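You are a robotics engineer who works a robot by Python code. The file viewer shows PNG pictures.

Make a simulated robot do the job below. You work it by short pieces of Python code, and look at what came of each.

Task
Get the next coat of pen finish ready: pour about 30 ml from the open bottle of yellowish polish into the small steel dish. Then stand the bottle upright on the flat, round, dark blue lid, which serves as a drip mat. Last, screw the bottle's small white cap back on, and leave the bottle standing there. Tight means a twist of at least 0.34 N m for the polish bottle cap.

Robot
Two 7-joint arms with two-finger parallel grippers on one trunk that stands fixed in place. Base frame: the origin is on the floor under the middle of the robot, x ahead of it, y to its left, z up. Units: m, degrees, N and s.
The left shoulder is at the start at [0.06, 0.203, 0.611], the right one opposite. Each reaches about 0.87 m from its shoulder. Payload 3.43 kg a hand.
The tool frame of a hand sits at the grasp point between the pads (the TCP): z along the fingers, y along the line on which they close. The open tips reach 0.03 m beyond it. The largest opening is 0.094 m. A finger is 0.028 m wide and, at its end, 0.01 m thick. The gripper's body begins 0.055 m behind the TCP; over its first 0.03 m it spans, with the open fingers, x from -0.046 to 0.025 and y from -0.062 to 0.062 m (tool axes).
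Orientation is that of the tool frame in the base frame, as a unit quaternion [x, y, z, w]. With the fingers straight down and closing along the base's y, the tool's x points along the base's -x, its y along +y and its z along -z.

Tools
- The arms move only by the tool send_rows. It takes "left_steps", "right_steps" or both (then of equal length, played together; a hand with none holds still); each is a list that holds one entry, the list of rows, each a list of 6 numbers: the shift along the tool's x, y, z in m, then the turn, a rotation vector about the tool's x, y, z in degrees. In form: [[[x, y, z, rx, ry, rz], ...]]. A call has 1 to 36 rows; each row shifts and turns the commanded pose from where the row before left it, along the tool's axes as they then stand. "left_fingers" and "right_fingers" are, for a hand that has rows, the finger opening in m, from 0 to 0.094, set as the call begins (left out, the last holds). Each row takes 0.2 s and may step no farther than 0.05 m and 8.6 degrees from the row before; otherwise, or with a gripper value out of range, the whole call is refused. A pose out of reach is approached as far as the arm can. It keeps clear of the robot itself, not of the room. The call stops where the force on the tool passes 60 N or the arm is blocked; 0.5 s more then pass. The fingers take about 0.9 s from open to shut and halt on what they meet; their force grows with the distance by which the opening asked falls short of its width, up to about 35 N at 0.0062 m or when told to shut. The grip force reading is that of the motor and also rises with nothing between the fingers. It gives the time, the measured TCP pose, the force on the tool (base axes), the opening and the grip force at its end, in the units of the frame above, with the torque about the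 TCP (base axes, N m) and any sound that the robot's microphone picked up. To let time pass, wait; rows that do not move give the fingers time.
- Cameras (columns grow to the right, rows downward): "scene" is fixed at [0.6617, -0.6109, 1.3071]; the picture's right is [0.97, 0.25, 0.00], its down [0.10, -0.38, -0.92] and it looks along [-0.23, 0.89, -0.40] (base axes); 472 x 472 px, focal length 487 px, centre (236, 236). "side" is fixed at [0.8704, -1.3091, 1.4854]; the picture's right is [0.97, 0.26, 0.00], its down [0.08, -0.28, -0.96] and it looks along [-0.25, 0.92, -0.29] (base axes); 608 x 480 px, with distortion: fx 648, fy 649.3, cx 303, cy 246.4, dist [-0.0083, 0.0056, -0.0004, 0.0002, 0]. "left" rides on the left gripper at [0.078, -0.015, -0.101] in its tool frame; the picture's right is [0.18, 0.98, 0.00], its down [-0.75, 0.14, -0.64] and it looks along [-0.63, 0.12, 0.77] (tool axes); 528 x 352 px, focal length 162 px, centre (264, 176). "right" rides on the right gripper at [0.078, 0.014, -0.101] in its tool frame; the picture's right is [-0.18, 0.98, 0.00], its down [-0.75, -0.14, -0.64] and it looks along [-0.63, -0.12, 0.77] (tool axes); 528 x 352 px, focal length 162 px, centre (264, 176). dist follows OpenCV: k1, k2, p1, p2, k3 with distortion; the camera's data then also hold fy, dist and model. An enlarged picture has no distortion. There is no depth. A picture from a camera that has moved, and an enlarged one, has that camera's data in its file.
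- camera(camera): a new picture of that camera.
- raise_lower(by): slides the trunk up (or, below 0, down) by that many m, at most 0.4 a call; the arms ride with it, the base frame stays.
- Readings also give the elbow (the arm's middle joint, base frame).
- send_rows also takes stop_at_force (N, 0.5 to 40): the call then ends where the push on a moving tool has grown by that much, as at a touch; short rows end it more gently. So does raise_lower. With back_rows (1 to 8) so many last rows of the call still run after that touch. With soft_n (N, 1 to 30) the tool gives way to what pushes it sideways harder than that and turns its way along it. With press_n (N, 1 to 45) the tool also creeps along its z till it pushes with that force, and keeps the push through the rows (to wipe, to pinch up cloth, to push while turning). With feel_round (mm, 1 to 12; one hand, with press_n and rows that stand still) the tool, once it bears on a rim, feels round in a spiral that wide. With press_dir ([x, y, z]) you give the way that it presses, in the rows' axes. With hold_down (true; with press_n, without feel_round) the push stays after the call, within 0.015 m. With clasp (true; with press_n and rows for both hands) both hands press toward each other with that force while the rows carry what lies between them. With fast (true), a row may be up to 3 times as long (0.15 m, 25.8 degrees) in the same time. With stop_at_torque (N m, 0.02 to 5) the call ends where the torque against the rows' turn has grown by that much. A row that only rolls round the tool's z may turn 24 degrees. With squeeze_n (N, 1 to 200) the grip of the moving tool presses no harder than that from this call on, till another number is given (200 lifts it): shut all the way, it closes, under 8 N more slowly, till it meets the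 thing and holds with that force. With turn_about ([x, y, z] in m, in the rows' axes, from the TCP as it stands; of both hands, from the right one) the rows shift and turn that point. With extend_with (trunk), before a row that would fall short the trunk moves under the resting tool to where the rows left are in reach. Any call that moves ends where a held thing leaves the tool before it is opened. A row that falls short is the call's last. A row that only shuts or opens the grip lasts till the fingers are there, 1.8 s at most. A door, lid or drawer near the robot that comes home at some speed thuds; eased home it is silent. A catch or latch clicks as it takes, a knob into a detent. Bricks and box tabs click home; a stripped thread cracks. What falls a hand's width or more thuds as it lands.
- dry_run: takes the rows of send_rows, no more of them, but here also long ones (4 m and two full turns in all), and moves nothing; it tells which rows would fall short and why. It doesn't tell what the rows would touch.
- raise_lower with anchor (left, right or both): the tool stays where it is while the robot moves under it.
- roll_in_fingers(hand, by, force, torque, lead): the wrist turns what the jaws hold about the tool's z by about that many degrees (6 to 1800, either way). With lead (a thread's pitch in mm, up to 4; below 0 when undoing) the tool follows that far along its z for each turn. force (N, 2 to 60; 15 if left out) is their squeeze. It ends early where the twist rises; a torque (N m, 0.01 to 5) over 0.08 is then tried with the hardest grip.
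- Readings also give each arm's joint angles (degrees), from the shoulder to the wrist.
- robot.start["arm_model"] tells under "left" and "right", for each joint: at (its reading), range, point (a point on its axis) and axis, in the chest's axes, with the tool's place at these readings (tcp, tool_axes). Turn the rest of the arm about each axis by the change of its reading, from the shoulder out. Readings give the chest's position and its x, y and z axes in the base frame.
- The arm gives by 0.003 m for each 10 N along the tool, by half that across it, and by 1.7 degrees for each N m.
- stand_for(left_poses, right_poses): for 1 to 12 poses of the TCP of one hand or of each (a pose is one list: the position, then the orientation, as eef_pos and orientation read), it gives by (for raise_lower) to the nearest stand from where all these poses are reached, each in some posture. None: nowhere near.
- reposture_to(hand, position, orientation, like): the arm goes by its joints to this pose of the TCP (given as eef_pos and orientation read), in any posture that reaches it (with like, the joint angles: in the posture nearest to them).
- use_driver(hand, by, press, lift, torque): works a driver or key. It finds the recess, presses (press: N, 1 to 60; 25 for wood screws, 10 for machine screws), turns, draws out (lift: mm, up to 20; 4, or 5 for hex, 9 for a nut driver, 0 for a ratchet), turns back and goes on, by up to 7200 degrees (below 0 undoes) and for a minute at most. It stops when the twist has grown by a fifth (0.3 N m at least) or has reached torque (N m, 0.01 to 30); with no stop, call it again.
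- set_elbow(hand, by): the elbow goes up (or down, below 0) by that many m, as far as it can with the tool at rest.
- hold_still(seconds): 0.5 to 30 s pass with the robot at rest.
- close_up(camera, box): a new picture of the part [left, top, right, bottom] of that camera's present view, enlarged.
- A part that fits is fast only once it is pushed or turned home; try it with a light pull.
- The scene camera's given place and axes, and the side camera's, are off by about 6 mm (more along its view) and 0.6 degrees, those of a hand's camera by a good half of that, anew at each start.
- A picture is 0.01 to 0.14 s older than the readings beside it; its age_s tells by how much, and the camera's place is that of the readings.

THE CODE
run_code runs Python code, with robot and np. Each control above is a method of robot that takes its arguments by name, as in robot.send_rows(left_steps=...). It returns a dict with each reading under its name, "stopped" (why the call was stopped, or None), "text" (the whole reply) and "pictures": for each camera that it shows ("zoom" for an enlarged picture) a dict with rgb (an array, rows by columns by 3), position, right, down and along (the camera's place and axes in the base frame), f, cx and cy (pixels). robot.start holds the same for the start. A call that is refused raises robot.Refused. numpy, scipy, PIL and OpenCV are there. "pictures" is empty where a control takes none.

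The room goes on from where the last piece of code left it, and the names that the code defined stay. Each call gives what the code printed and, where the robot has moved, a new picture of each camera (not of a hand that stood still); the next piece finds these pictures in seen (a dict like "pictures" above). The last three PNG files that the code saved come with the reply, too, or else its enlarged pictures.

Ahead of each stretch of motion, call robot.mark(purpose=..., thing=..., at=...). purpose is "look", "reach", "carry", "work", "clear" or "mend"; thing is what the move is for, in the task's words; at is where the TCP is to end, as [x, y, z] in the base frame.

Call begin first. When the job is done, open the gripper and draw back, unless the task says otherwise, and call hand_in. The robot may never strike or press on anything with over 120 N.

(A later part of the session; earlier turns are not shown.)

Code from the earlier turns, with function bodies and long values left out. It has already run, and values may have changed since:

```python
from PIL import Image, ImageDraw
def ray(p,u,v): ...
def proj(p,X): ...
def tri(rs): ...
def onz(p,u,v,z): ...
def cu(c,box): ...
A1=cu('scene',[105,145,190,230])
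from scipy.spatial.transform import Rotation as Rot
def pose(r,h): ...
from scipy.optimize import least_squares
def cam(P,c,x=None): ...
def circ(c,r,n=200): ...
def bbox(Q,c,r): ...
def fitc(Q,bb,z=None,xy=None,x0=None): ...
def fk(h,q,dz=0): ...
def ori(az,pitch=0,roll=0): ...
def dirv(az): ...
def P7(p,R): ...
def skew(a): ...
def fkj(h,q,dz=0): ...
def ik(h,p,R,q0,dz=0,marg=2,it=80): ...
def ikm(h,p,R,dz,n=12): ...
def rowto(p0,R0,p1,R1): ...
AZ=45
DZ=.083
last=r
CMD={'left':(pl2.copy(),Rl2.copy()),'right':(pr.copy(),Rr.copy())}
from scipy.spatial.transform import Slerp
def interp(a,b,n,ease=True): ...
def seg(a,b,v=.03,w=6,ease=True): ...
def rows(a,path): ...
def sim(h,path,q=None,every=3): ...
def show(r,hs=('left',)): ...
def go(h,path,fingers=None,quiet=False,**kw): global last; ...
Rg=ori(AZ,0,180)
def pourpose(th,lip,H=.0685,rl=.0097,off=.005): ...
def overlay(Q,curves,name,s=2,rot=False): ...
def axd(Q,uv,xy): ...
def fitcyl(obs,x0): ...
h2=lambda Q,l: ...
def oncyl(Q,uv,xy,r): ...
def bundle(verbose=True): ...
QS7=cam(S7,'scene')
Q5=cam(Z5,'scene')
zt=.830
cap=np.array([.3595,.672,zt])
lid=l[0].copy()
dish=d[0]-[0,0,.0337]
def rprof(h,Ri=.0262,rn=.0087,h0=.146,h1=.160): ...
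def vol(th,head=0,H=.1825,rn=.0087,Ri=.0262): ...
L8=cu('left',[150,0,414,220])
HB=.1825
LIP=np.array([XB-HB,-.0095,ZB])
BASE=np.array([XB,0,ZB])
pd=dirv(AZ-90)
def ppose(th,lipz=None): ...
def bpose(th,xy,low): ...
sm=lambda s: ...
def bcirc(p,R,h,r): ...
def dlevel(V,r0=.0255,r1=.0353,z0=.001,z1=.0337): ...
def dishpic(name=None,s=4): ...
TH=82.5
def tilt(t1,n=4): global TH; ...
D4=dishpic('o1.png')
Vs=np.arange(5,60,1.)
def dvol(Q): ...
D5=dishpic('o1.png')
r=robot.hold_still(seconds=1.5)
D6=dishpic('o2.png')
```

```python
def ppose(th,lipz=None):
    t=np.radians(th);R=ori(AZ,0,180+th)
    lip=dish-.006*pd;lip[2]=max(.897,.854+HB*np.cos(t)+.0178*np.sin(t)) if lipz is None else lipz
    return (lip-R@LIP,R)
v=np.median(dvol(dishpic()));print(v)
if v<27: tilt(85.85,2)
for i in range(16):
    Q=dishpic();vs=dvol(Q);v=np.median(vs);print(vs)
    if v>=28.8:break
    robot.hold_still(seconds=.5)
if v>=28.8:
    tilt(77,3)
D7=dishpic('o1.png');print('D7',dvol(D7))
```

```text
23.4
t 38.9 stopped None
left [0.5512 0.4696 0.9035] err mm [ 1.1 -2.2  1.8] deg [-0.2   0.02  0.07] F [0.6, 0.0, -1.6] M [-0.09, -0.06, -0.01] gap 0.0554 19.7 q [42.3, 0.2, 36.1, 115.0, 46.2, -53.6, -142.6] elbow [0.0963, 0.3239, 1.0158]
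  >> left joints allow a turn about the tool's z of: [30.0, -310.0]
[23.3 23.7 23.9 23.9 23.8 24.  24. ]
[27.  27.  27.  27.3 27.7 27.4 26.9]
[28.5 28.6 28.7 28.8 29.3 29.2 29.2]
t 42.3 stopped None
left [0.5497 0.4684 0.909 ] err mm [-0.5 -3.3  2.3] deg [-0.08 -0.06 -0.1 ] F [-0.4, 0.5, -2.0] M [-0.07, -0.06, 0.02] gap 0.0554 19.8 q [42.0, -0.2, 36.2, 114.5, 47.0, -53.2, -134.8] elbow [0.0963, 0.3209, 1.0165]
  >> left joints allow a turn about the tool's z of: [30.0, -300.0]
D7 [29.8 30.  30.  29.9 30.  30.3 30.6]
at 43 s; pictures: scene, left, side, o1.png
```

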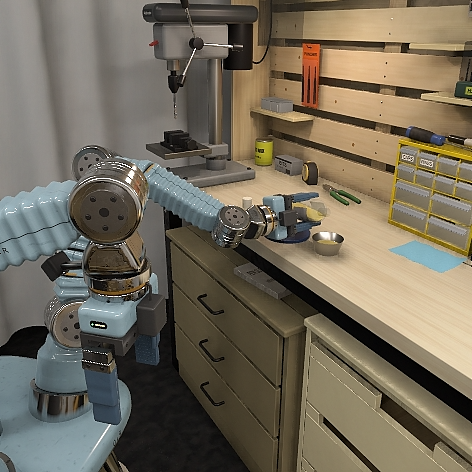

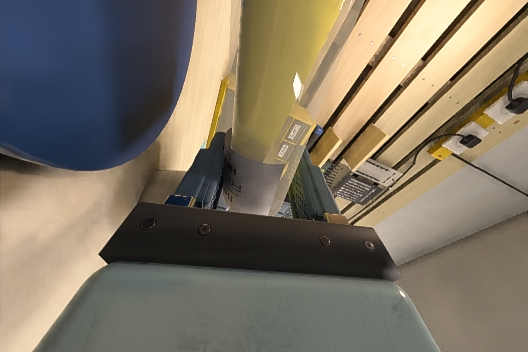

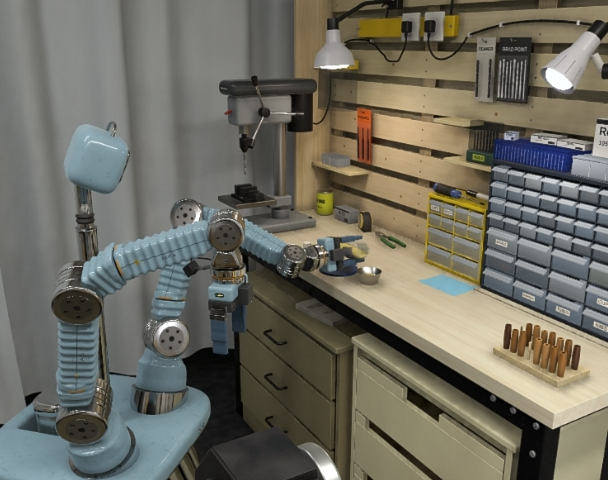

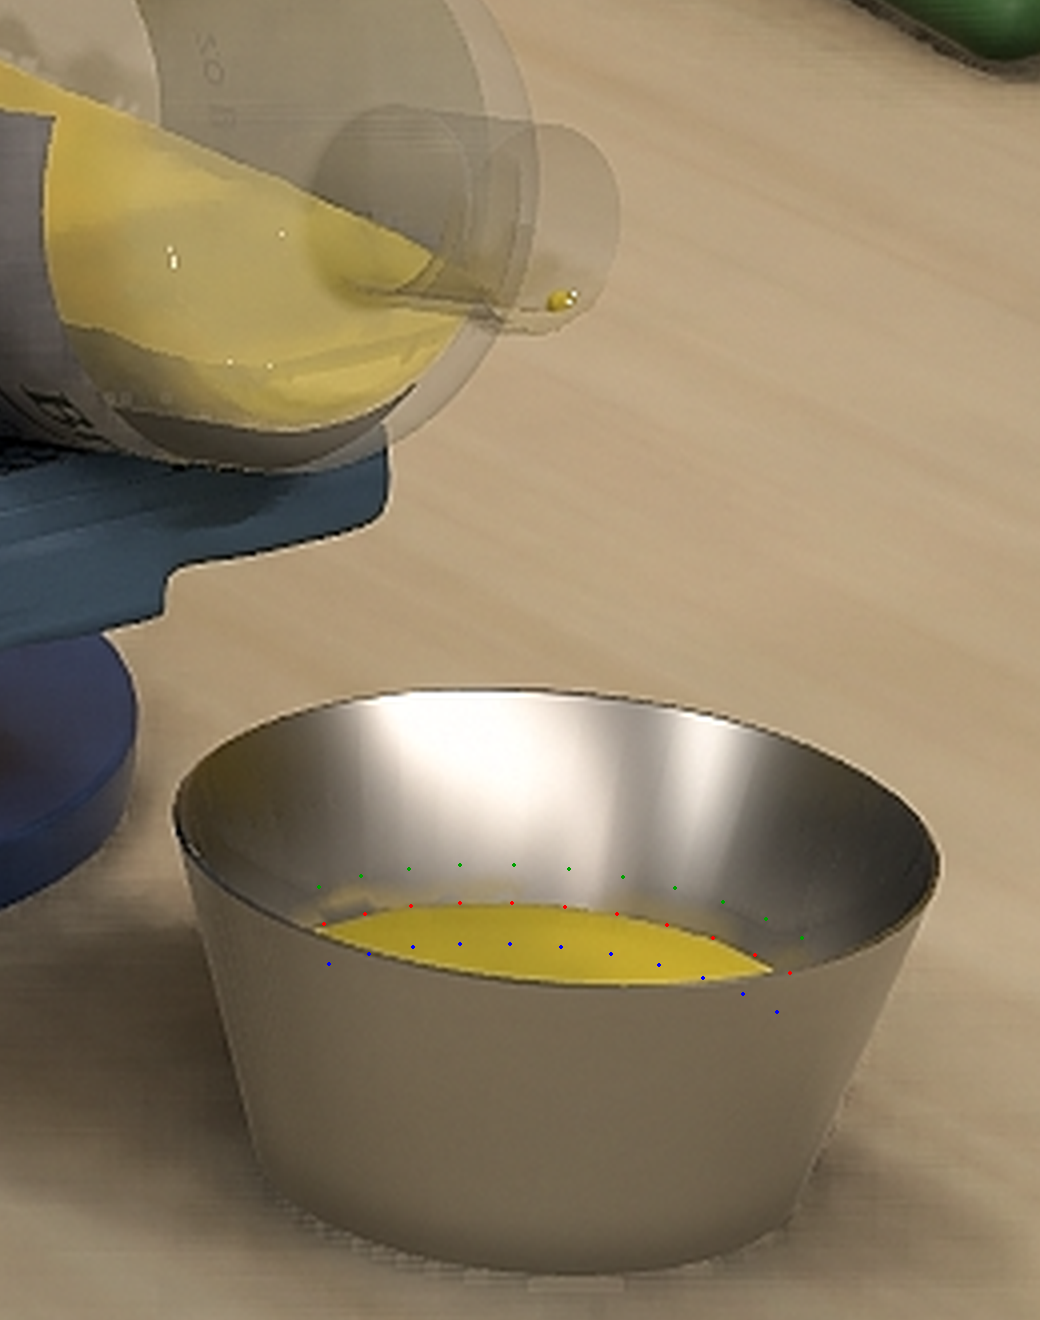

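```python
print('rest',dvol(dishpic()))
b0=CMD['left'][0]+CMD['left'][1]@BASE
e=bpose(0,lid,.837)
robot.mark(purpose='carry',thing='polish bottle onto the dark blue lid',at=[float(v) for v in e[0]])
n=22;path=[]
for i in range(1,n+1):
    s=sm(i/(n-1));path.append(bpose(77*(1-s),b0+(lid-b0)*s,.854-.010*sm((i-n+6)/6)))
go('left',path)
go('left',seg(CMD['left'],bpose(0,lid,.833),v=.0015,ease=False),stop_at_force=3)
S10=cu('scene',[238,155,338,255]);L10=cu('left',[150,0,414,220])
p,R=pose(last,'left');bc=p+R@BASE;print(bc)
overlay(cam(S10,'scene'),[bcirc(p,R,HB,.0097),bcirc(p,R,0.002,.027),circ(lid,.0589)],'o1.png');overlay(cam(L10,'left'),[],'o2.png')
```

```text
rest [34.4 34.7 34.4 34.4 34.4 34.3 34.3]
t 48.1 stopped None
left [0.4969 0.4939 0.9626] err mm [ 1.3 -1.8  2.6] deg [ 0.22  0.09 -0.36] F [-0.2, -0.4, -2.1] M [-0.02, 0.01, 0.03] gap 0.0554 20.4 q [38.6, -12.8, 25.3, 115.2, 50.8, -39.3, -60.2] elbow [0.0361, 0.2834, 1.0287]
  >> left joints allow a turn about the tool's z of: [270.0, -240.0]
t 50.4 stopped stopped in row 8 (left hand): the force on the tool changed by as much as was asked; the commanded pose now lies on the row's line, as far along as the tool got
left [0.4954 0.4942 0.9537] err mm [-0.2 -1.5  4.7] deg [ 0.3   0.12 -0.28] F [0.0, 0.6, -0.1] M [0.0, 0.03, 0.02] gap 0.0554 19.3 q [38.5, -12.5, 24.9, 116.3, 49.1, -40.0, -58.4] elbow [0.0384, 0.2855, 1.0297]
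  >> left joints allow a turn about the tool's z of: [270.0, -230.0]
  >> stopped in row 8 (left hand): the force on the tool changed by as much as was asked; the commanded pose now lies on the row's line, as far along as the tool got
[0.5008 0.5004 0.8377]
at 50 s; pictures: scene, left, side, o1.png, o2.png
```

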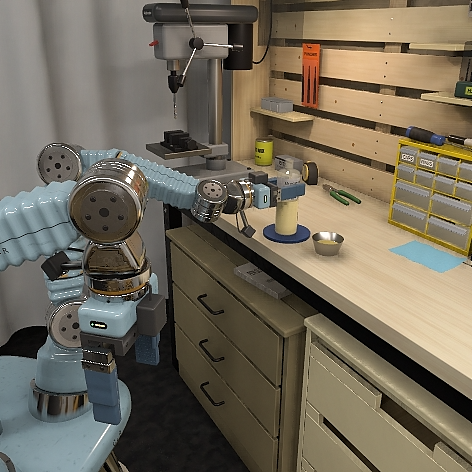

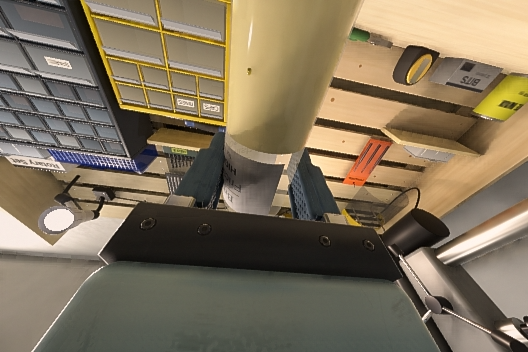

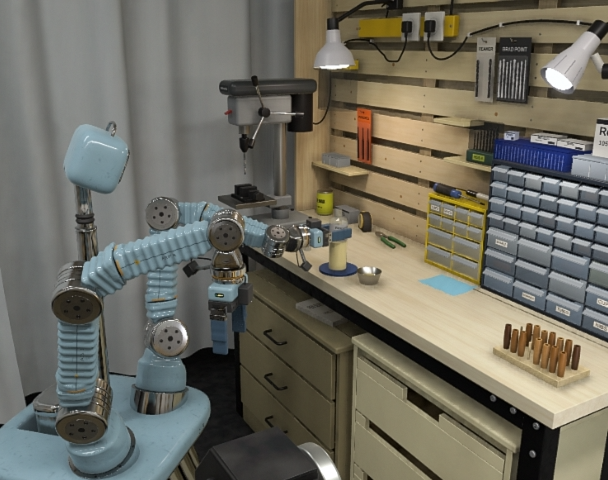

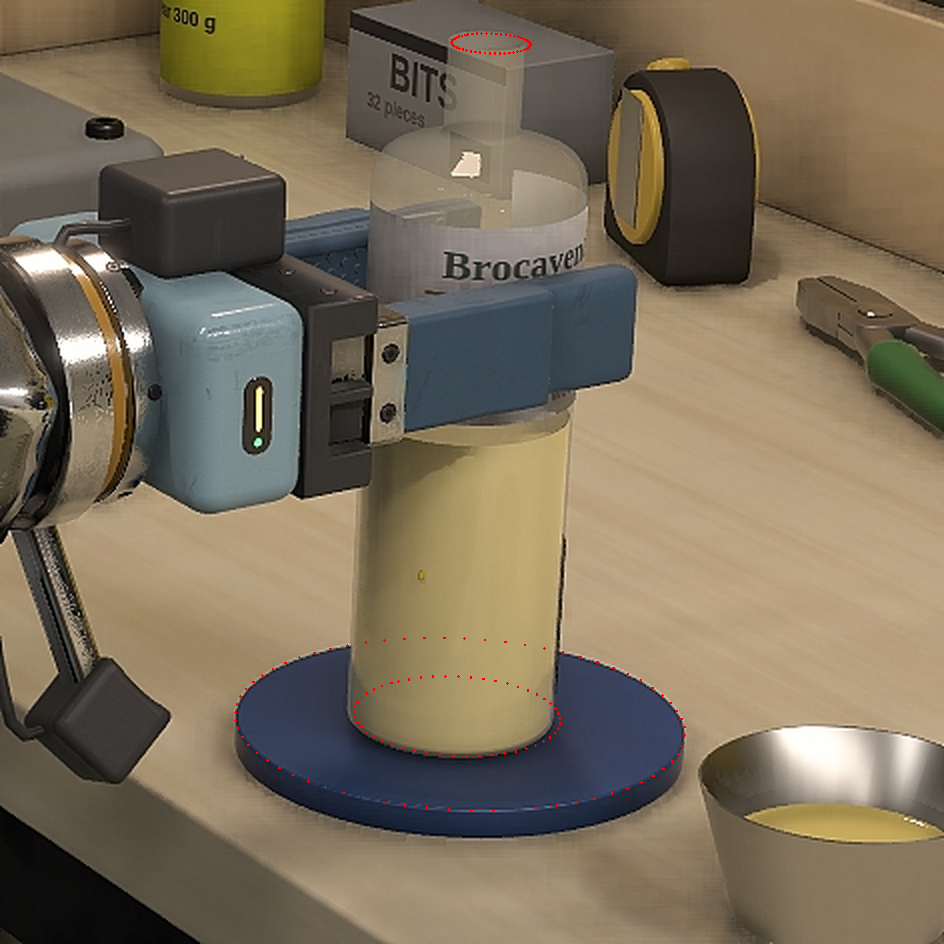

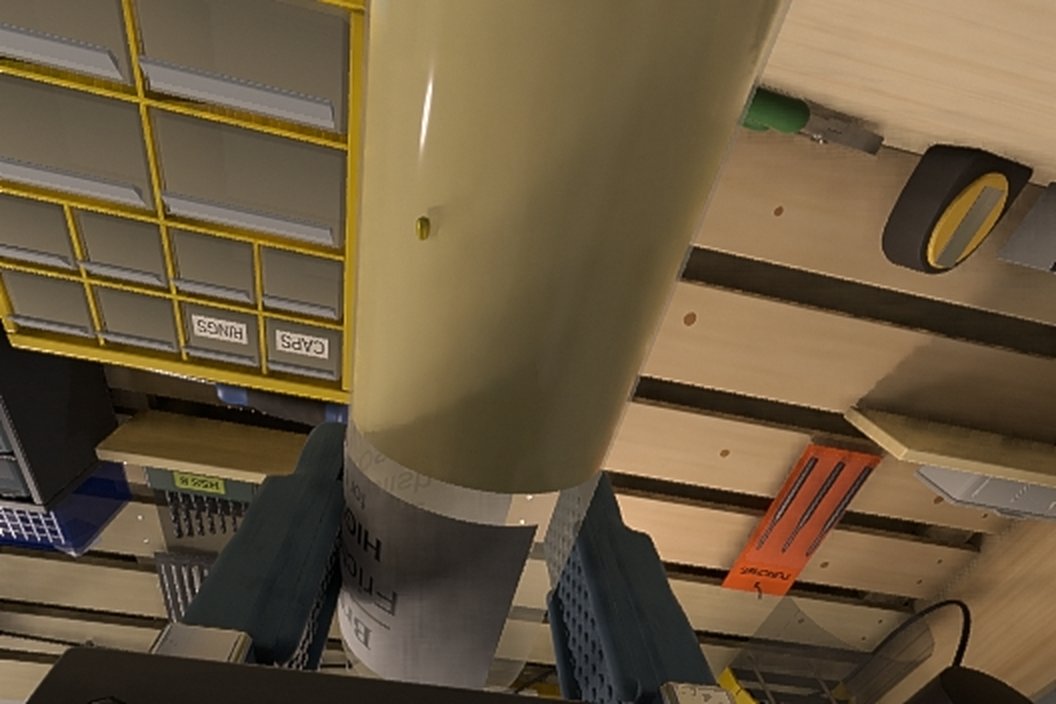

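```python
def intool(P,c,r,h='left'):
    Q=cam(P,c);p,R=pose(r,h);Q=dict(Q);T=np.array([[0,0,1],[0,1,0],[-1,0,0.]])@R.T  # x fwd, y, z up
    Q['position']=T@(Q['position']-p)
    for k in('right','down','along'):Q[k]=T@Q[k]
    return Q
r_set=last
QT=intool(L10,'left',r_set)
f=fitcyl(h2(QT,[(367,10),(358,200),(347,420),(785,10),(690,245),(602,468)]),[.008,0,.027]);print('outer',f)
ri=f[0][2]-.0009
a=oncyl(QT,(540/2,552/2),f[0],ri);b=oncyl(QT,(530/2,492.5/2),f[0],ri);b2=oncyl(QT,(440/2,482/2),f[0],ri);c=oncyl(QT,(530/2,527/2),f[0],f[0][2])
print(a,b,b2,c,'ml',(a[2]-b[2])*np.pi*ri**2*1e6)
Image.fromarray(np.hstack([L8['rgb'][200:310,220:320],L10['rgb'][200:310,220:320]]).astype(np.uint8)).resize((1200,660),Image.LANCZOS).save('o2.png')
D8=dishpic('o1.png');print(dvol(D8))
```

```text
outer (array([-0.0956, -0.0107, -0.    ]), array([0., 0., 0., 0., 0., 0.]))
[-0.0964 -0.011  -0.078 ] [-0.0965 -0.0109 -0.0778] [-0.0965 -0.0108 -0.0779] [-0.0956 -0.0107 -0.0773] ml -0.0003311300893119634
[34.4 34.4 34.7 34.5 34.6 34.3 34.3]
at 50 s; pictures: o2.png, o1.png
```

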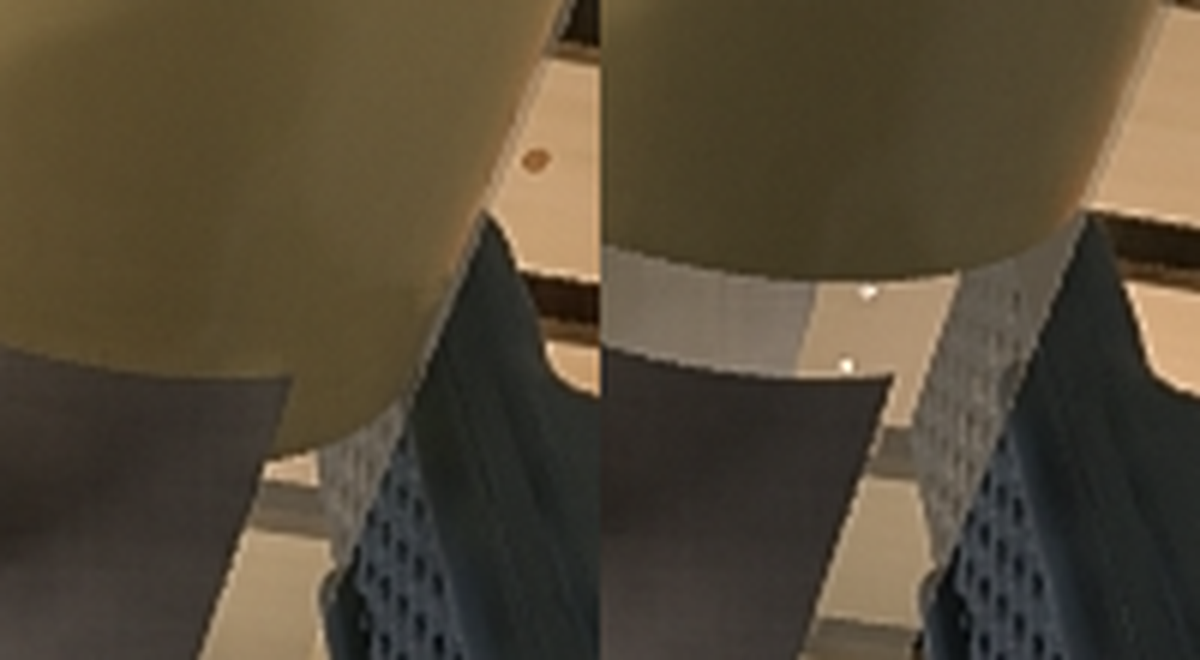

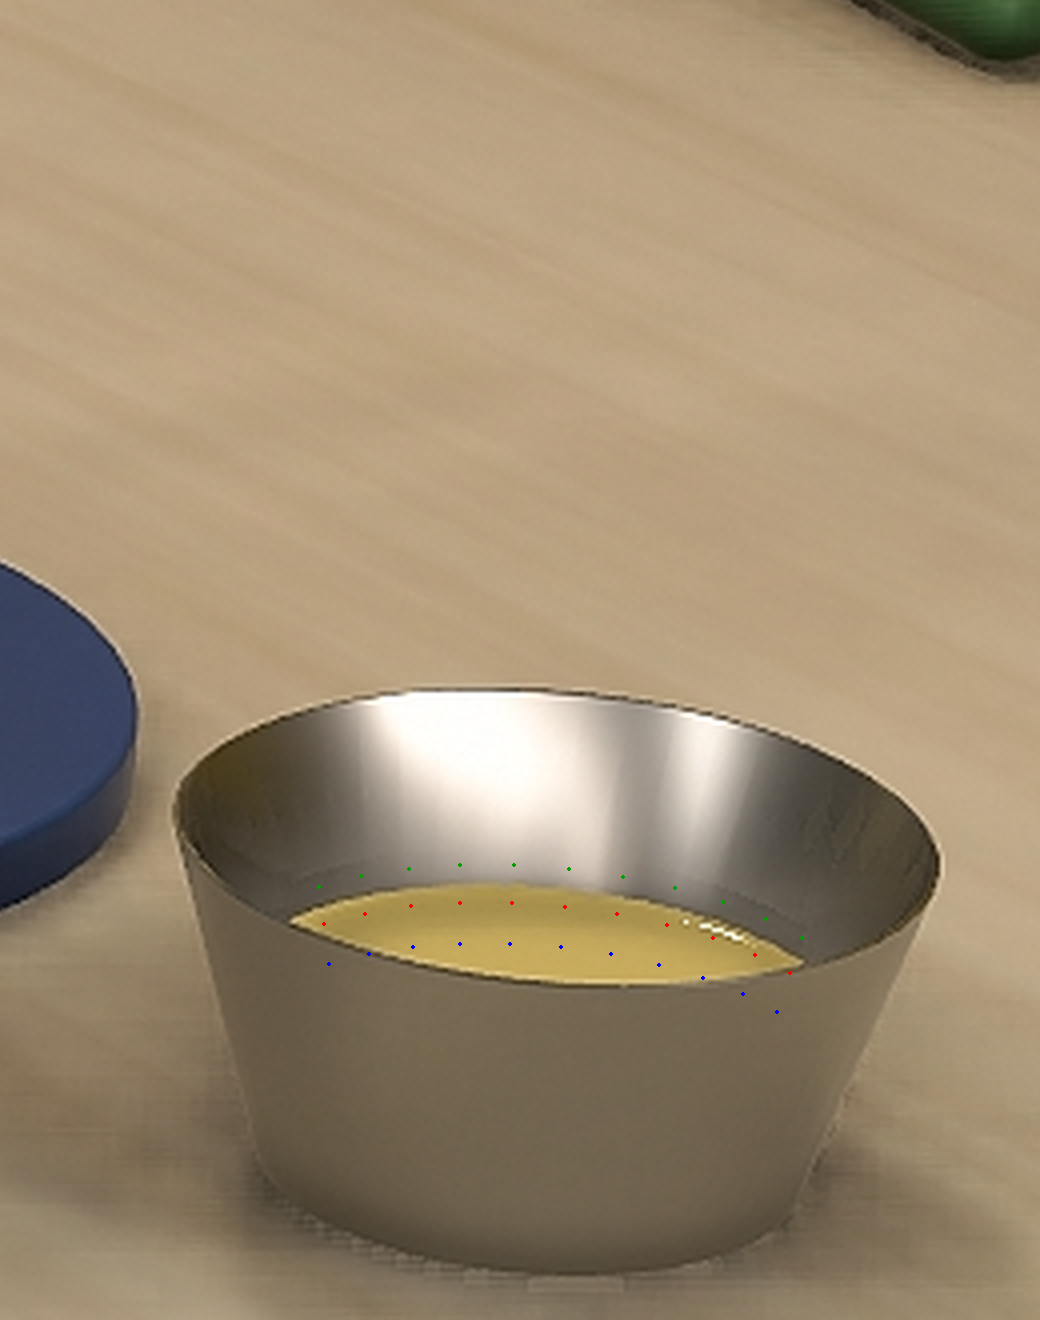

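```python
def fitcylr(obs,x0,r):
    s=least_squares(lambda x:[axd(Q,uv,x)-r for Q,uv in obs],x0,x_scale=.01);return s.x,(s.fun*1000).round(2)
f=fitcylr(h2(QT,[(367,10),(358,200),(347,420),(785,10),(690,245),(602,468)]),[.008,0],.0272);print('outer',f)
ri=.0263
a=oncyl(QT,(270,275.7),f[0],ri);b=oncyl(QT,(265,246.8),f[0],ri);b2=oncyl(QT,(220,241),f[0],ri);c=oncyl(QT,(265,263),f[0],.0273)
print(a,b,b2,c,'ml',(a[2]-b[2])*np.pi*ri**2*1e6)
# commanded pose after the stop
CMD['left']=(CMD['left'][0]+[0,0,.0035],CMD['left'][1])
hand_pts=np.array([[.014,0,.03],[.025,0,-.055],[.025,0,-.10],[.104,-.012,-.108],[.092,-.012,-.092],[.09,-.012,-.125],[.045,0,-.13]])
for pit in (25,30,35,40,45):
    R=ori(60,pit,180);print(pit,(hand_pts@R.T)[:,2].round(4),'back',(-(hand_pts@R.T)@dirv(60)).round(3))
print('edge',onz(Q5,0,256,zt),onz(Q5,335,472,zt),onz(cam(A1,'scene'),330,229,zt),onz(QS7,10,270,zt),onz(QS7,345,472,zt))
```

```text
outer (array([0.008 , 0.0002]), array([-0.35, -0.1 ,  0.44,  0.24, -0.08, -0.17]))
[-0.0138  0.015  -0.0159] [-0.0169  0.0088 -0.0306] [-0.0172 -0.0073 -0.0303] [-0.0173  0.0104 -0.024 ] ml 31.99231133122638
25 [-0.0254  0.0006  0.0196 -0.0486 -0.0445 -0.0287  0.0142] back [-0.021  0.06   0.101  0.142  0.122  0.151  0.137]
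30 [-0.0271  0.0058  0.0283 -0.0361 -0.0337 -0.0154  0.026 ] back [-0.019  0.06   0.099  0.146  0.126  0.153  0.135]
35 [-0.0287  0.0111  0.0369 -0.0232 -0.0226 -0.002   0.0377] back [-0.017  0.059  0.096  0.148  0.128  0.154  0.132]
40 [-0.03    0.0162  0.0451 -0.0102 -0.0113  0.0114  0.0491] back [-0.014  0.058  0.093  0.15   0.13   0.154  0.129]
45 [-0.0311  0.0212  0.053   0.0028 -0.      0.0247  0.0601] back [-0.011  0.057  0.088  0.15   0.13   0.152  0.124]
edge [0.4485 0.4333 0.83  ] [0.6121 0.2706 0.83  ] [0.0559 0.7919 0.83  ] [0.1915 0.6738 0.83  ] [0.4352 0.4465 0.83  ]
at 50 s; pictures: none, as the robot has not moved
```

```python
def bez(ctrl,n,ease=True):
    from math import comb
    s=np.linspace(0,1,n+1)[1:]
    if ease:s=.4*s+.6*sm(s)
    k=len(ctrl)-1
    return [sum(comb(k,j)*t**j*(1-t)**(k-j)*np.array(c) for j,c in enumerate(ctrl)) for t in s],s
def slerp(R0,R1,t): return Slerp([0,1],Rot.from_matrix([R0,R1]))(float(np.clip(t,0,1))).as_matrix()
def go2(pl_,pr_,fl=None,fr=None,**kw):
    global last
    n=max(len(pl_),len(pr_));pl_=pl_+[pl_[-1]]*(n-len(pl_));pr_=pr_+[pr_[-1]]*(n-len(pr_))
    a={'left_steps':[rows(CMD['left'],pl_)],'right_steps':[rows(CMD['right'],pr_)]}
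    if fl is not None:a['left_fingers']=fl
    if fr is not None:a['right_fingers']=fr
    last=robot.send_rows(**a,**kw);CMD['left']=pl_[-1];CMD['right']=pr_[-1];show(last,('left','right'));return last
bot2=np.array([.4997,.5005,.838])
PIT=32;AZC=50;DC=.013;AZR=57
Rc=ori(AZC,PIT,180);g_cap=cap+[0,0,.0305]-DC*dirv(AZC)
pre_cap=g_cap-.045*dirv(AZC)+[0,0,.03]
p0=CMD['left'][0];n=24
ps,s=bez([p0,p0-.13*dirv(45),p0-.13*dirv(45)+.03*dirv(135),pre_cap-.04*dirv(AZC)+[0,0,.04],pre_cap],n)
pathL=[(p,slerp(Rg,Rc,sm((t-.2)/.75))) for p,t in zip(ps,s)]
RR=ori(AZR,0,180);g_r=bot2+[0,0,.062]-.014*dirv(AZR);pre_r=g_r-.075*dirv(AZR)
ps,s=bez([CMD['right'][0],[.42,.1,.94],pre_r-.10*dirv(AZR),pre_r],30)
pathR=[(p,slerp(CMD['right'][1],RR,t/.92)) for p,t in zip(ps,s)]
sim('left',pathL);sim('right',pathR)
for p,R in pathL[:12]:
    print(round(min(np.linalg.norm((p+R@[0,y,z]-bot2)[:2]) for y in(-.042,.042) for z in np.linspace(-.05,.03,20))-.0272,3),end=' ')
pl_=pathL+[pathL[-1]]*6
print(robot.dry_run(left_steps=[rows(CMD['left'],pl_)],right_steps=[rows(CMD['right'],pathR)])['text'])
```

```text
0 [0.489 0.489 0.952] [ 38. -12.  25. 117.  50. -41. -58.] 0.0 elb [0.04 0.29 1.03] wr [0.34 0.34 0.95]
3 [0.459 0.463 0.952] [ 37. -19.  26. 123.  52. -41. -58.] 0.0 elb [0.01 0.26 1.03] wr [0.31 0.32 0.95]
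6 [0.425 0.448 0.951] [ 36. -25.  25. 128.  54. -39. -58.] 0.0 elb [-0.02  0.24  1.03] wr [0.28 0.3  0.95]
9 [0.391 0.457 0.948] [ 39. -32.  22. 129.  63. -30. -66.] 0.0 elb [-0.05  0.21  1.02] wr [0.25 0.31 0.97]
12 [0.359 0.495 0.94 ] [ 47. -35.  18. 125.  95. -16. -98.] 0.0 elb [-0.05  0.18  1.02] wr [0.22 0.35 0.99]
15 [0.334 0.547 0.928] [  31.  -31.    1.  117.  119.  -25. -131.] 0.0 elb [-0.06  0.24  1.01] wr [0.21 0.41 1.01]
18 [0.32  0.594 0.912] [  23.  -27.  -10.  111.  128.  -30. -144.] 0.0 elb [-0.06  0.28  1.01] wr [0.21 0.46 1.02]
21 [0.319 0.62  0.898] [  20.  -24.  -16.  108.  131.  -28. -149.] 0.0001 elb [-0.04  0.29  1.01] wr [0.21 0.49 1.01]
23 [0.322 0.628 0.89 ] [  20.  -23.  -17.  108.  131.  -27. -149.] 0.0 elb [-0.04  0.29  1.01] wr [0.21 0.49 1.  ]
0 [ 0.425 -0.188  0.941] [-23.   8.   2.  72. -19. 106.  20.] 0.0 elb [ 0.14 -0.28  1.02] wr [ 0.42 -0.19  1.15]
3 [ 0.424 -0.128  0.94 ] [-27.   8.   6.  76. -18.  97.  25.] 0.0 elb [ 0.13 -0.28  1.02] wr [ 0.4  -0.14  1.14]
6 [ 0.421 -0.048  0.938] [-32.   8.  10.  81. -19.  86.  31.] 0.0 elb [ 0.13 -0.27  1.03] wr [ 0.37 -0.08  1.13]
9 [0.418 0.042 0.932] [-38.  11.  14.  86. -23.  71.  38.] 0.0 elb [ 0.14 -0.25  1.03] wr [ 0.34 -0.02  1.11]
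12 [0.416 0.135 0.925] [-44.  16.  16.  89. -32.  55.  45.] 0.0 elb [ 0.15 -0.22  1.03] wr [0.31 0.05 1.08]
15 [0.416 0.221 0.918] [-50.  22.  13.  90. -47.  39.  55.] 0.0 elb [ 0.16 -0.18  1.03] wr [0.29 0.11 1.04]
18 [0.419 0.295 0.91 ] [-59.  29.   4.  90. -67.  23.  72.] 0.0001 elb [ 0.16 -0.13  1.02] wr [0.29 0.16 0.99]
21 [0.426 0.352 0.905] [ -67.   37.   -6.   87. -116.   13.  118.] 0.0 elb [ 0.16 -0.08  1.  ] wr [0.3  0.2  0.95]
24 [0.436 0.392 0.901] [ -54.   44.   12.   83. -149.   22.  135.] 0.0 elb [ 0.21 -0.07  0.98] wr [0.32 0.22 0.91]
27 [0.446 0.417 0.9  ] [ -52.   50.   15.   77. -155.   23.  136.] 0.0002 elb [ 0.23 -0.05  0.96] wr [0.33 0.24 0.9 ]
29 [0.451 0.426 0.9  ] [ -53.   52.   14.   74. -154.   21.  136.] 0.0001 elb [ 0.23 -0.04  0.95] wr [0.34 0.25 0.9 ]
0.014 0.015 0.016 0.02 0.026 0.032 0.038 0.043 0.047 0.05 0.053 0.057 every row is in reach
at 50 s; pictures: scene, side
```

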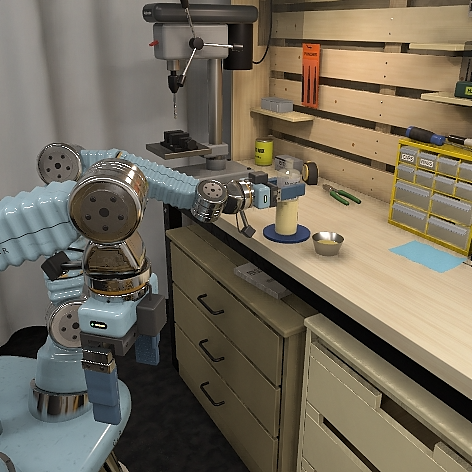

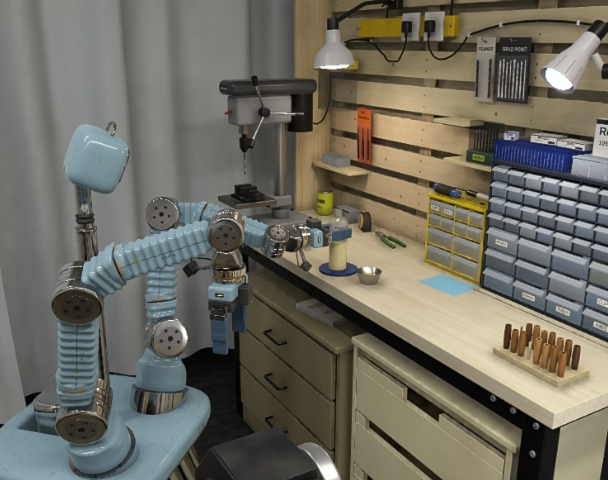

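```python
def simq(h,path,q=None):
    q=np.array(last[h+'_joint angles'] if q is None else q,float);Q=[q];E=0
    for p,R in path:
        q,e,P=ik(h,p,R,q,DZ);Q.append(q);E=max(E,e)
    return np.array(Q),E
def mkL(azc,dip,n=24):
    g=cap+[0,0,.0305]-DC*dirv(azc);pre=g-.045*dirv(azc)+[0,0,.03]
    ps,s=bez([p0,p0-.13*dirv(45),p0-.13*dirv(45)+.03*dirv(135),pre-.04*dirv(azc)+[0,0,.04],pre],n)
    return [(p,ori(45+(azc-45)*sm((t-.1)/.4)-dip*np.sin(np.pi*np.clip((t-.1)/.9,0,1))**2,PIT*sm((t-.25)/.75),180)) for p,t in zip(ps,s)],g
for azc in (25,30,35,40,45):
    for dip in (0,8):
        Q,E=simq('left',mkL(azc,dip)[0]);print(azc,dip,Q[-1].round(0),np.abs(np.diff(Q,axis=0)).sum(0).round(0),round(E,4))
def mkR(azr,lead,n=30,pit=0):
    g=bot2+[0,0,.062]-.014*dirv(azr);pre=g-.075*dirv(azr)
    ps,s=bez([CMD['right'][0],[.42,.1,.94],pre-.10*dirv(azr),pre],n)
    return [(p,ori(azr*min(1,t/lead),90*(1-min(1,t/.97)),180)) for p,t in zip(ps,s)],g
for azr in (55,60,65,70):
    for lead in (.6,.75,.9):
        pa,g=mkR(azr,lead);Q,E=simq('right',pa+seg(pa[-1],(g,pa[-1][1]),v=.01));print('R',azr,lead,Q[30].round(0),Q[-1].round(0),np.abs(np.diff(Q,axis=0)).sum(0).round(0),round(E,4))
```

```text
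25 0 [ 19. -20. -34.  98.  21.  36. -54.] [31. 40. 60. 48. 39. 79. 24.] 0.0002
25 8 [  8. -23. -39.  98.   9.  34. -45.] [43. 41. 66. 47. 49. 78. 23.] 0.0001
30 0 [ 38. -19. -19. 101.  28.  33. -55.] [28. 41. 46. 45. 29. 76. 17.] 0.0002
30 8 [ 24. -21. -28. 101.  16.  31. -45.] [38. 40. 54. 45. 41. 74. 21.] 0.0002
35 0 [ 58. -19.  -3. 103.  35.  31. -56.] [35. 41. 29. 43. 24. 74. 15.] 0.0002
35 8 [ 42. -20. -14. 103.  22.  28. -45.] [37. 40. 40. 43. 34. 71. 19.] 0.0001
40 0 [ 80. -21.  14. 105.  45.  30. -58.] [50. 40. 18. 41. 31. 74. 25.] 0.0001
40 8 [ 61. -20.   2. 105.  29.  26. -46.] [42. 39. 28. 41. 26. 69. 20.] 0.0001
45 0 [ 99. -26.  27. 107.  55.  32. -60.] [66. 43. 22. 38. 58. 76. 45.] 0.0001
45 8 [ 82. -23.  18. 107.  39.  26. -48.] [54. 37. 27. 39. 27. 70. 27.] 0.0001
R 55 0.6 [-92.  67. -61.  73. -29. -22.  68.] [-73.  72. -37.  41. -53.  -5.  76.] [ 93.  65. 126.  61. 105. 149.  76.] 0.0002
R 55 0.75 [ -52.   52.   18.   73. -148.   24.  127.] [ -62.   69.   -2.   41. -119.    8.  111.] [ 75.  61.  92.  59. 158. 137. 125.] 0.0002
R 55 0.9 [ -52.   52.   17.   73. -148.   24.  127.] [ -62.   69.   -3.   41. -119.    7.  112.] [ 64.  61.  70.  57. 158. 118. 125.] 0.0002
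R 60 0.6 [-78.  55. -34.  74. -25. -21.  39.] [-64.  69. -13.  41. -44.  -4.  45.] [ 76.  61. 101.  60.  66. 146.  54.] 0.0002
R 60 0.75 [-83.  58. -43.  74. -30. -23.  51.] [-66.  69. -20.  41. -56.  -6.  63.] [ 80.  62. 102.  60.  98. 149.  59.] 0.0002
R 60 0.9 [ -42.   54.   30.   73. -154.   21.  122.] [ -56.   68.    9.   41. -133.    5.  115.] [ 78.  61.  91.  58. 155. 130. 111.] 0.0002
R 65 0.6 [-58.  51.  -1.  73. -24. -17.  13.] [-52.  69.  17.  40. -39.  -0.  13.] [ 50.  62.  71.  60.  40. 142.  43.] 0.0002
R 65 0.75 [-63.  51. -12.  73. -31. -19.  27.] [-52.  69.  17.  40. -56.  -0.  31.] [ 62.  62.  88.  61.  66. 147.  41.] 0.0002
R 65 0.9 [-77.  56. -36.  73. -39. -27.  53.] [-65.  70. -23.  40. -72. -13.  81.] [ 68.  63.  83.  60. 119. 149.  96.] 0.0002
R 70 0.6 [-39.  54.  28.  70. -22. -10. -11.] [-45.  74.  39.  37. -29.   6. -17.] [ 35.  66.  45.  61.  27. 135.  44.] 0.0002
R 70 0.75 [-43.  53.  21.  70. -33. -12.   4.] [-44.  75.  45.  37. -46.   7.  -5.] [ 42.  67.  69.  63.  34. 139.  45.] 0.0001
R 70 0.9 [-53.  51.   2.  70. -47. -18.  32.] [ -55.   70.    4.   37. -104.  -11.   89.] [ 47.  62.  72.  63. 109. 147.  85.] 0.0002
at 50 s; pictures: none, as the robot has not moved
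```

```python
AZC=33;AZR=64
pathL,g_cap=mkL(AZC,3);pathR,g_r=mkR(AZR,.6)
Rc=pathL[-1][1];RR=pathR[-1][1]
print([round(min(np.linalg.norm((p+R@[0,y,z]-bot2)[:2]) for y in(-.04,.04) for z in np.linspace(-.05,.03,20))-.0272,3) for p,R in pathL[:10]])
print(min((p+hand_pts@R.T)[:,2].min() for p,R in pathL))
d=robot.dry_run(left_steps=[rows(CMD['left'],pathL+[pathL[-1]]*6)],right_steps=[rows(CMD['right'],pathR)])['text'];print(d)
assert 'every row' in d
robot.mark(purpose='clear',thing='polish bottle',at=[float(v) for v in CMD['left'][0]])
go('left',[CMD['left']],fingers=.08)
robot.mark(purpose='reach',thing='white cap (left hand), polish bottle (right hand)',at=[float(v) for v in g_cap])
go2(pathL,pathR)
r_c=last
L11=cu('left',[160,40,370,180]);R11=cu('right',[140,20,400,220]);S11=cu('scene',[195,150,325,280])
overlay(cam(L11,'left'),[circ(cap,.0134),circ(cap+[0,0,.0255],.0134)],'o1.png')
cb=[circ(bot2+[0,0,h],rr) for h,rr in((.002,.027),(.0918,.0272),(.1425,.0272),(.1825,.0097))]
overlay(cam(R11,'right'),cb,'o2.png');overlay(cam(S11,'scene'),cb,'o3.png')
```

```text
[np.float64(0.012), np.float64(0.013), np.float64(0.014), np.float64(0.018), np.float64(0.025), np.float64(0.033), np.float64(0.041), np.float64(0.048), np.float64(0.054), np.float64(0.059)]
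0.8470301181872499
every row is in reach
t 50.9 stopped None
left [0.4952 0.494  0.9537] err mm [-0.4 -1.7  1.2] deg [ 0.22  0.09 -0.21] F [0.1, -0.8, -0.8] M [-0.02, 0.01, 0.0] gap 0.0804 0.1 q [38.5, -12.4, 24.9, 116.1, 49.2, -39.9, -58.5] elbow [0.0367, 0.2851, 1.0287]
  >> left joints allow a turn about the tool's z of: [270.0, -230.0]
t 58.1 stopped None
left [0.3112 0.6401 0.8906] err mm [ 0.3 -0.3  0.1] deg [-0.08 -0.39 -0.31] F [-0.4, 0.4, 0.7] M [-0.02, 0.02, 0.0] gap 0.0804 0.0 q [40.4, -20.6, -16.1, 103.6, 25.9, 29.9, -51.0] elbow [-0.0142, 0.2695, 1.0227]
right [0.4599 0.4186 0.9008] err mm [-0.8 -1.9  0.8] deg [-0.07 -0.04  0.17] F [-1.0, 0.5, 0.0] M [0.0, -0.01, 0.02] gap 0.0941 0.0 q [-61.7, 49.2, -6.8, 75.2, -22.3, -18.4, 15.1] elbow [0.1978, -0.0407, 0.9634]
  >> left joints allow a turn about the tool's z of: [190.0, -250.0]
  >> right joints allow a turn about the tool's z of: [340.0, -220.0]
at 58 s; pictures: scene, right, left, side, o1.png, o2.png, o3.png
```

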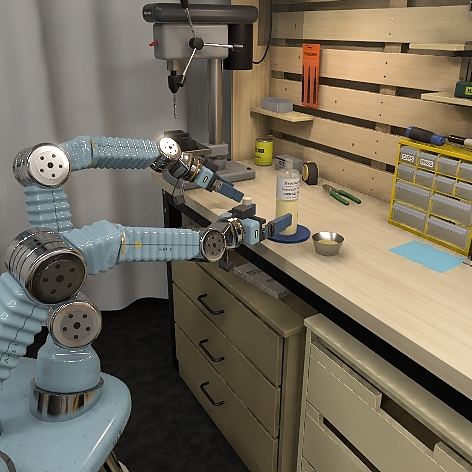

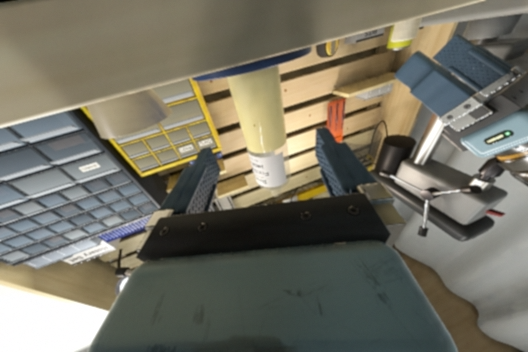

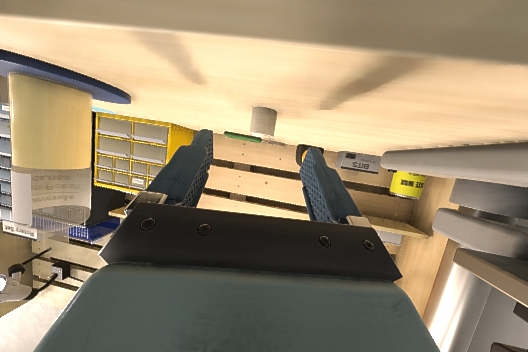

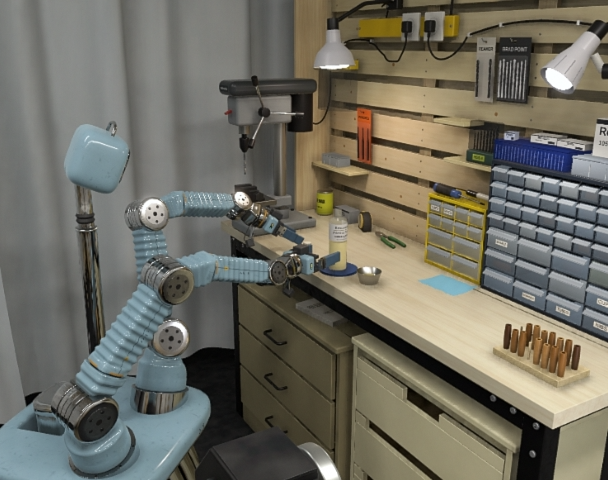

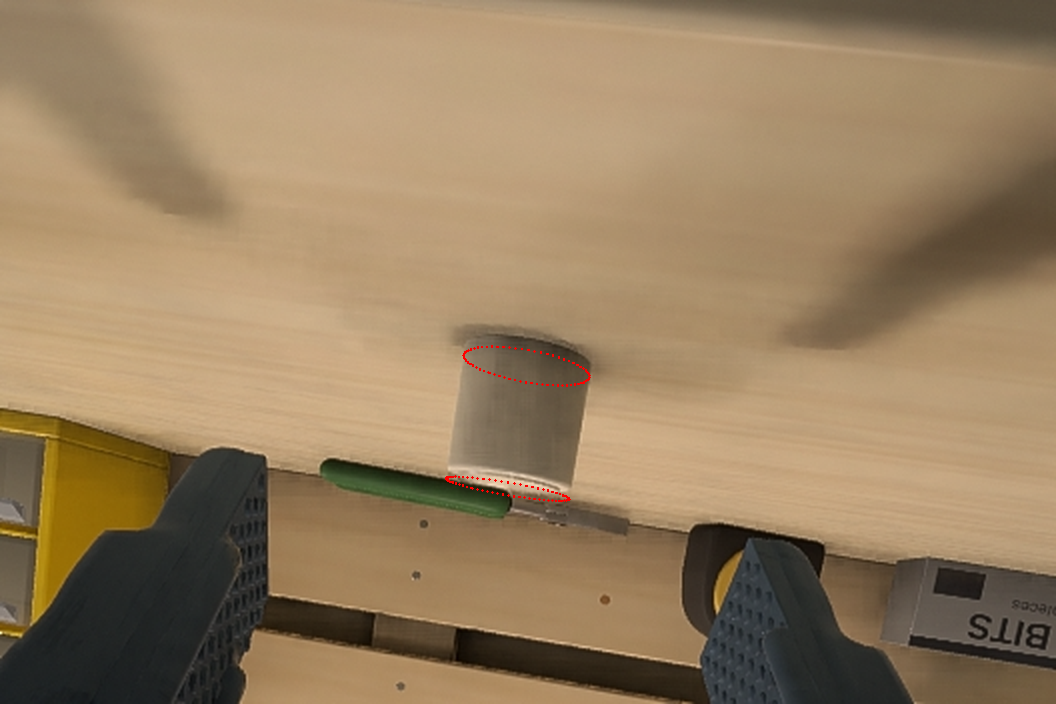

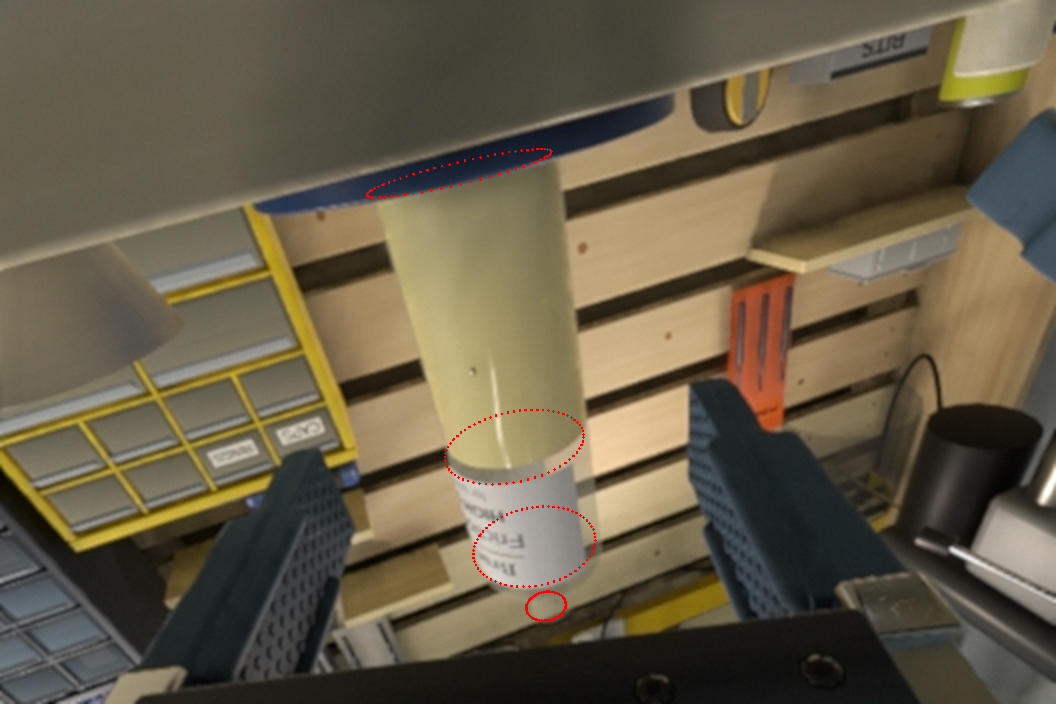

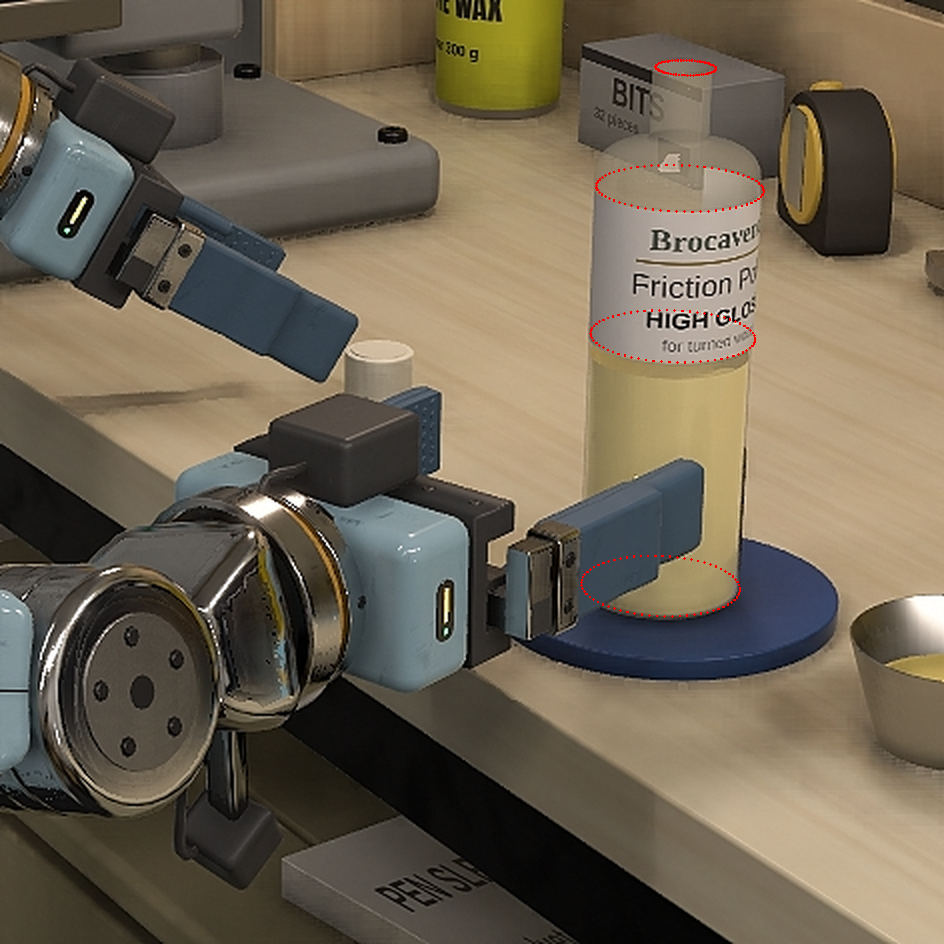

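```python
S12=cu('scene',[245,155,331,241]);L12=cu('left',[0,40,240,260])
overlay(cam(S12,'scene'),cb,'o1.png');overlay(cam(L12,'left'),cb,'o2.png')
QR=cam(R11,'right');QL=cam(L11,'left')
fr_=fitcylr(h2(QR,[(381,210),(420,355),(456,490),(560,170),(579,340),(590,480)]),bot2[:2],.0272);print(fr_,RR.T@(np.r_[fr_[0],0]-np.r_[bot2[:2],0]))
fl_=fitcylr(h2(QL,[(462,355),(449,460),(591,372),(574,480)]),cap[:2],.0134);print(fl_,ori(AZC,0,180).T@(np.r_[fl_[0],0]-np.r_[cap[:2],0]))
print('edge',onz(QL,260,9,.829),onz(QL,520,33,.829))
```

```text
(array([0.4994, 0.5033]), array([-0.93, -0.13,  1.  ,  0.26,  0.58, -0.9 ])) [-0.      0.0015  0.0024]
(array([0.3575, 0.6706]), array([ 0.22, -0.22, -0.08,  0.08])) [ 0.     -0.0001 -0.0025]
edge [0.2765 0.605  0.829 ] [0.2479 0.6334 0.829 ]
at 58 s; pictures: o1.png, o2.png
```

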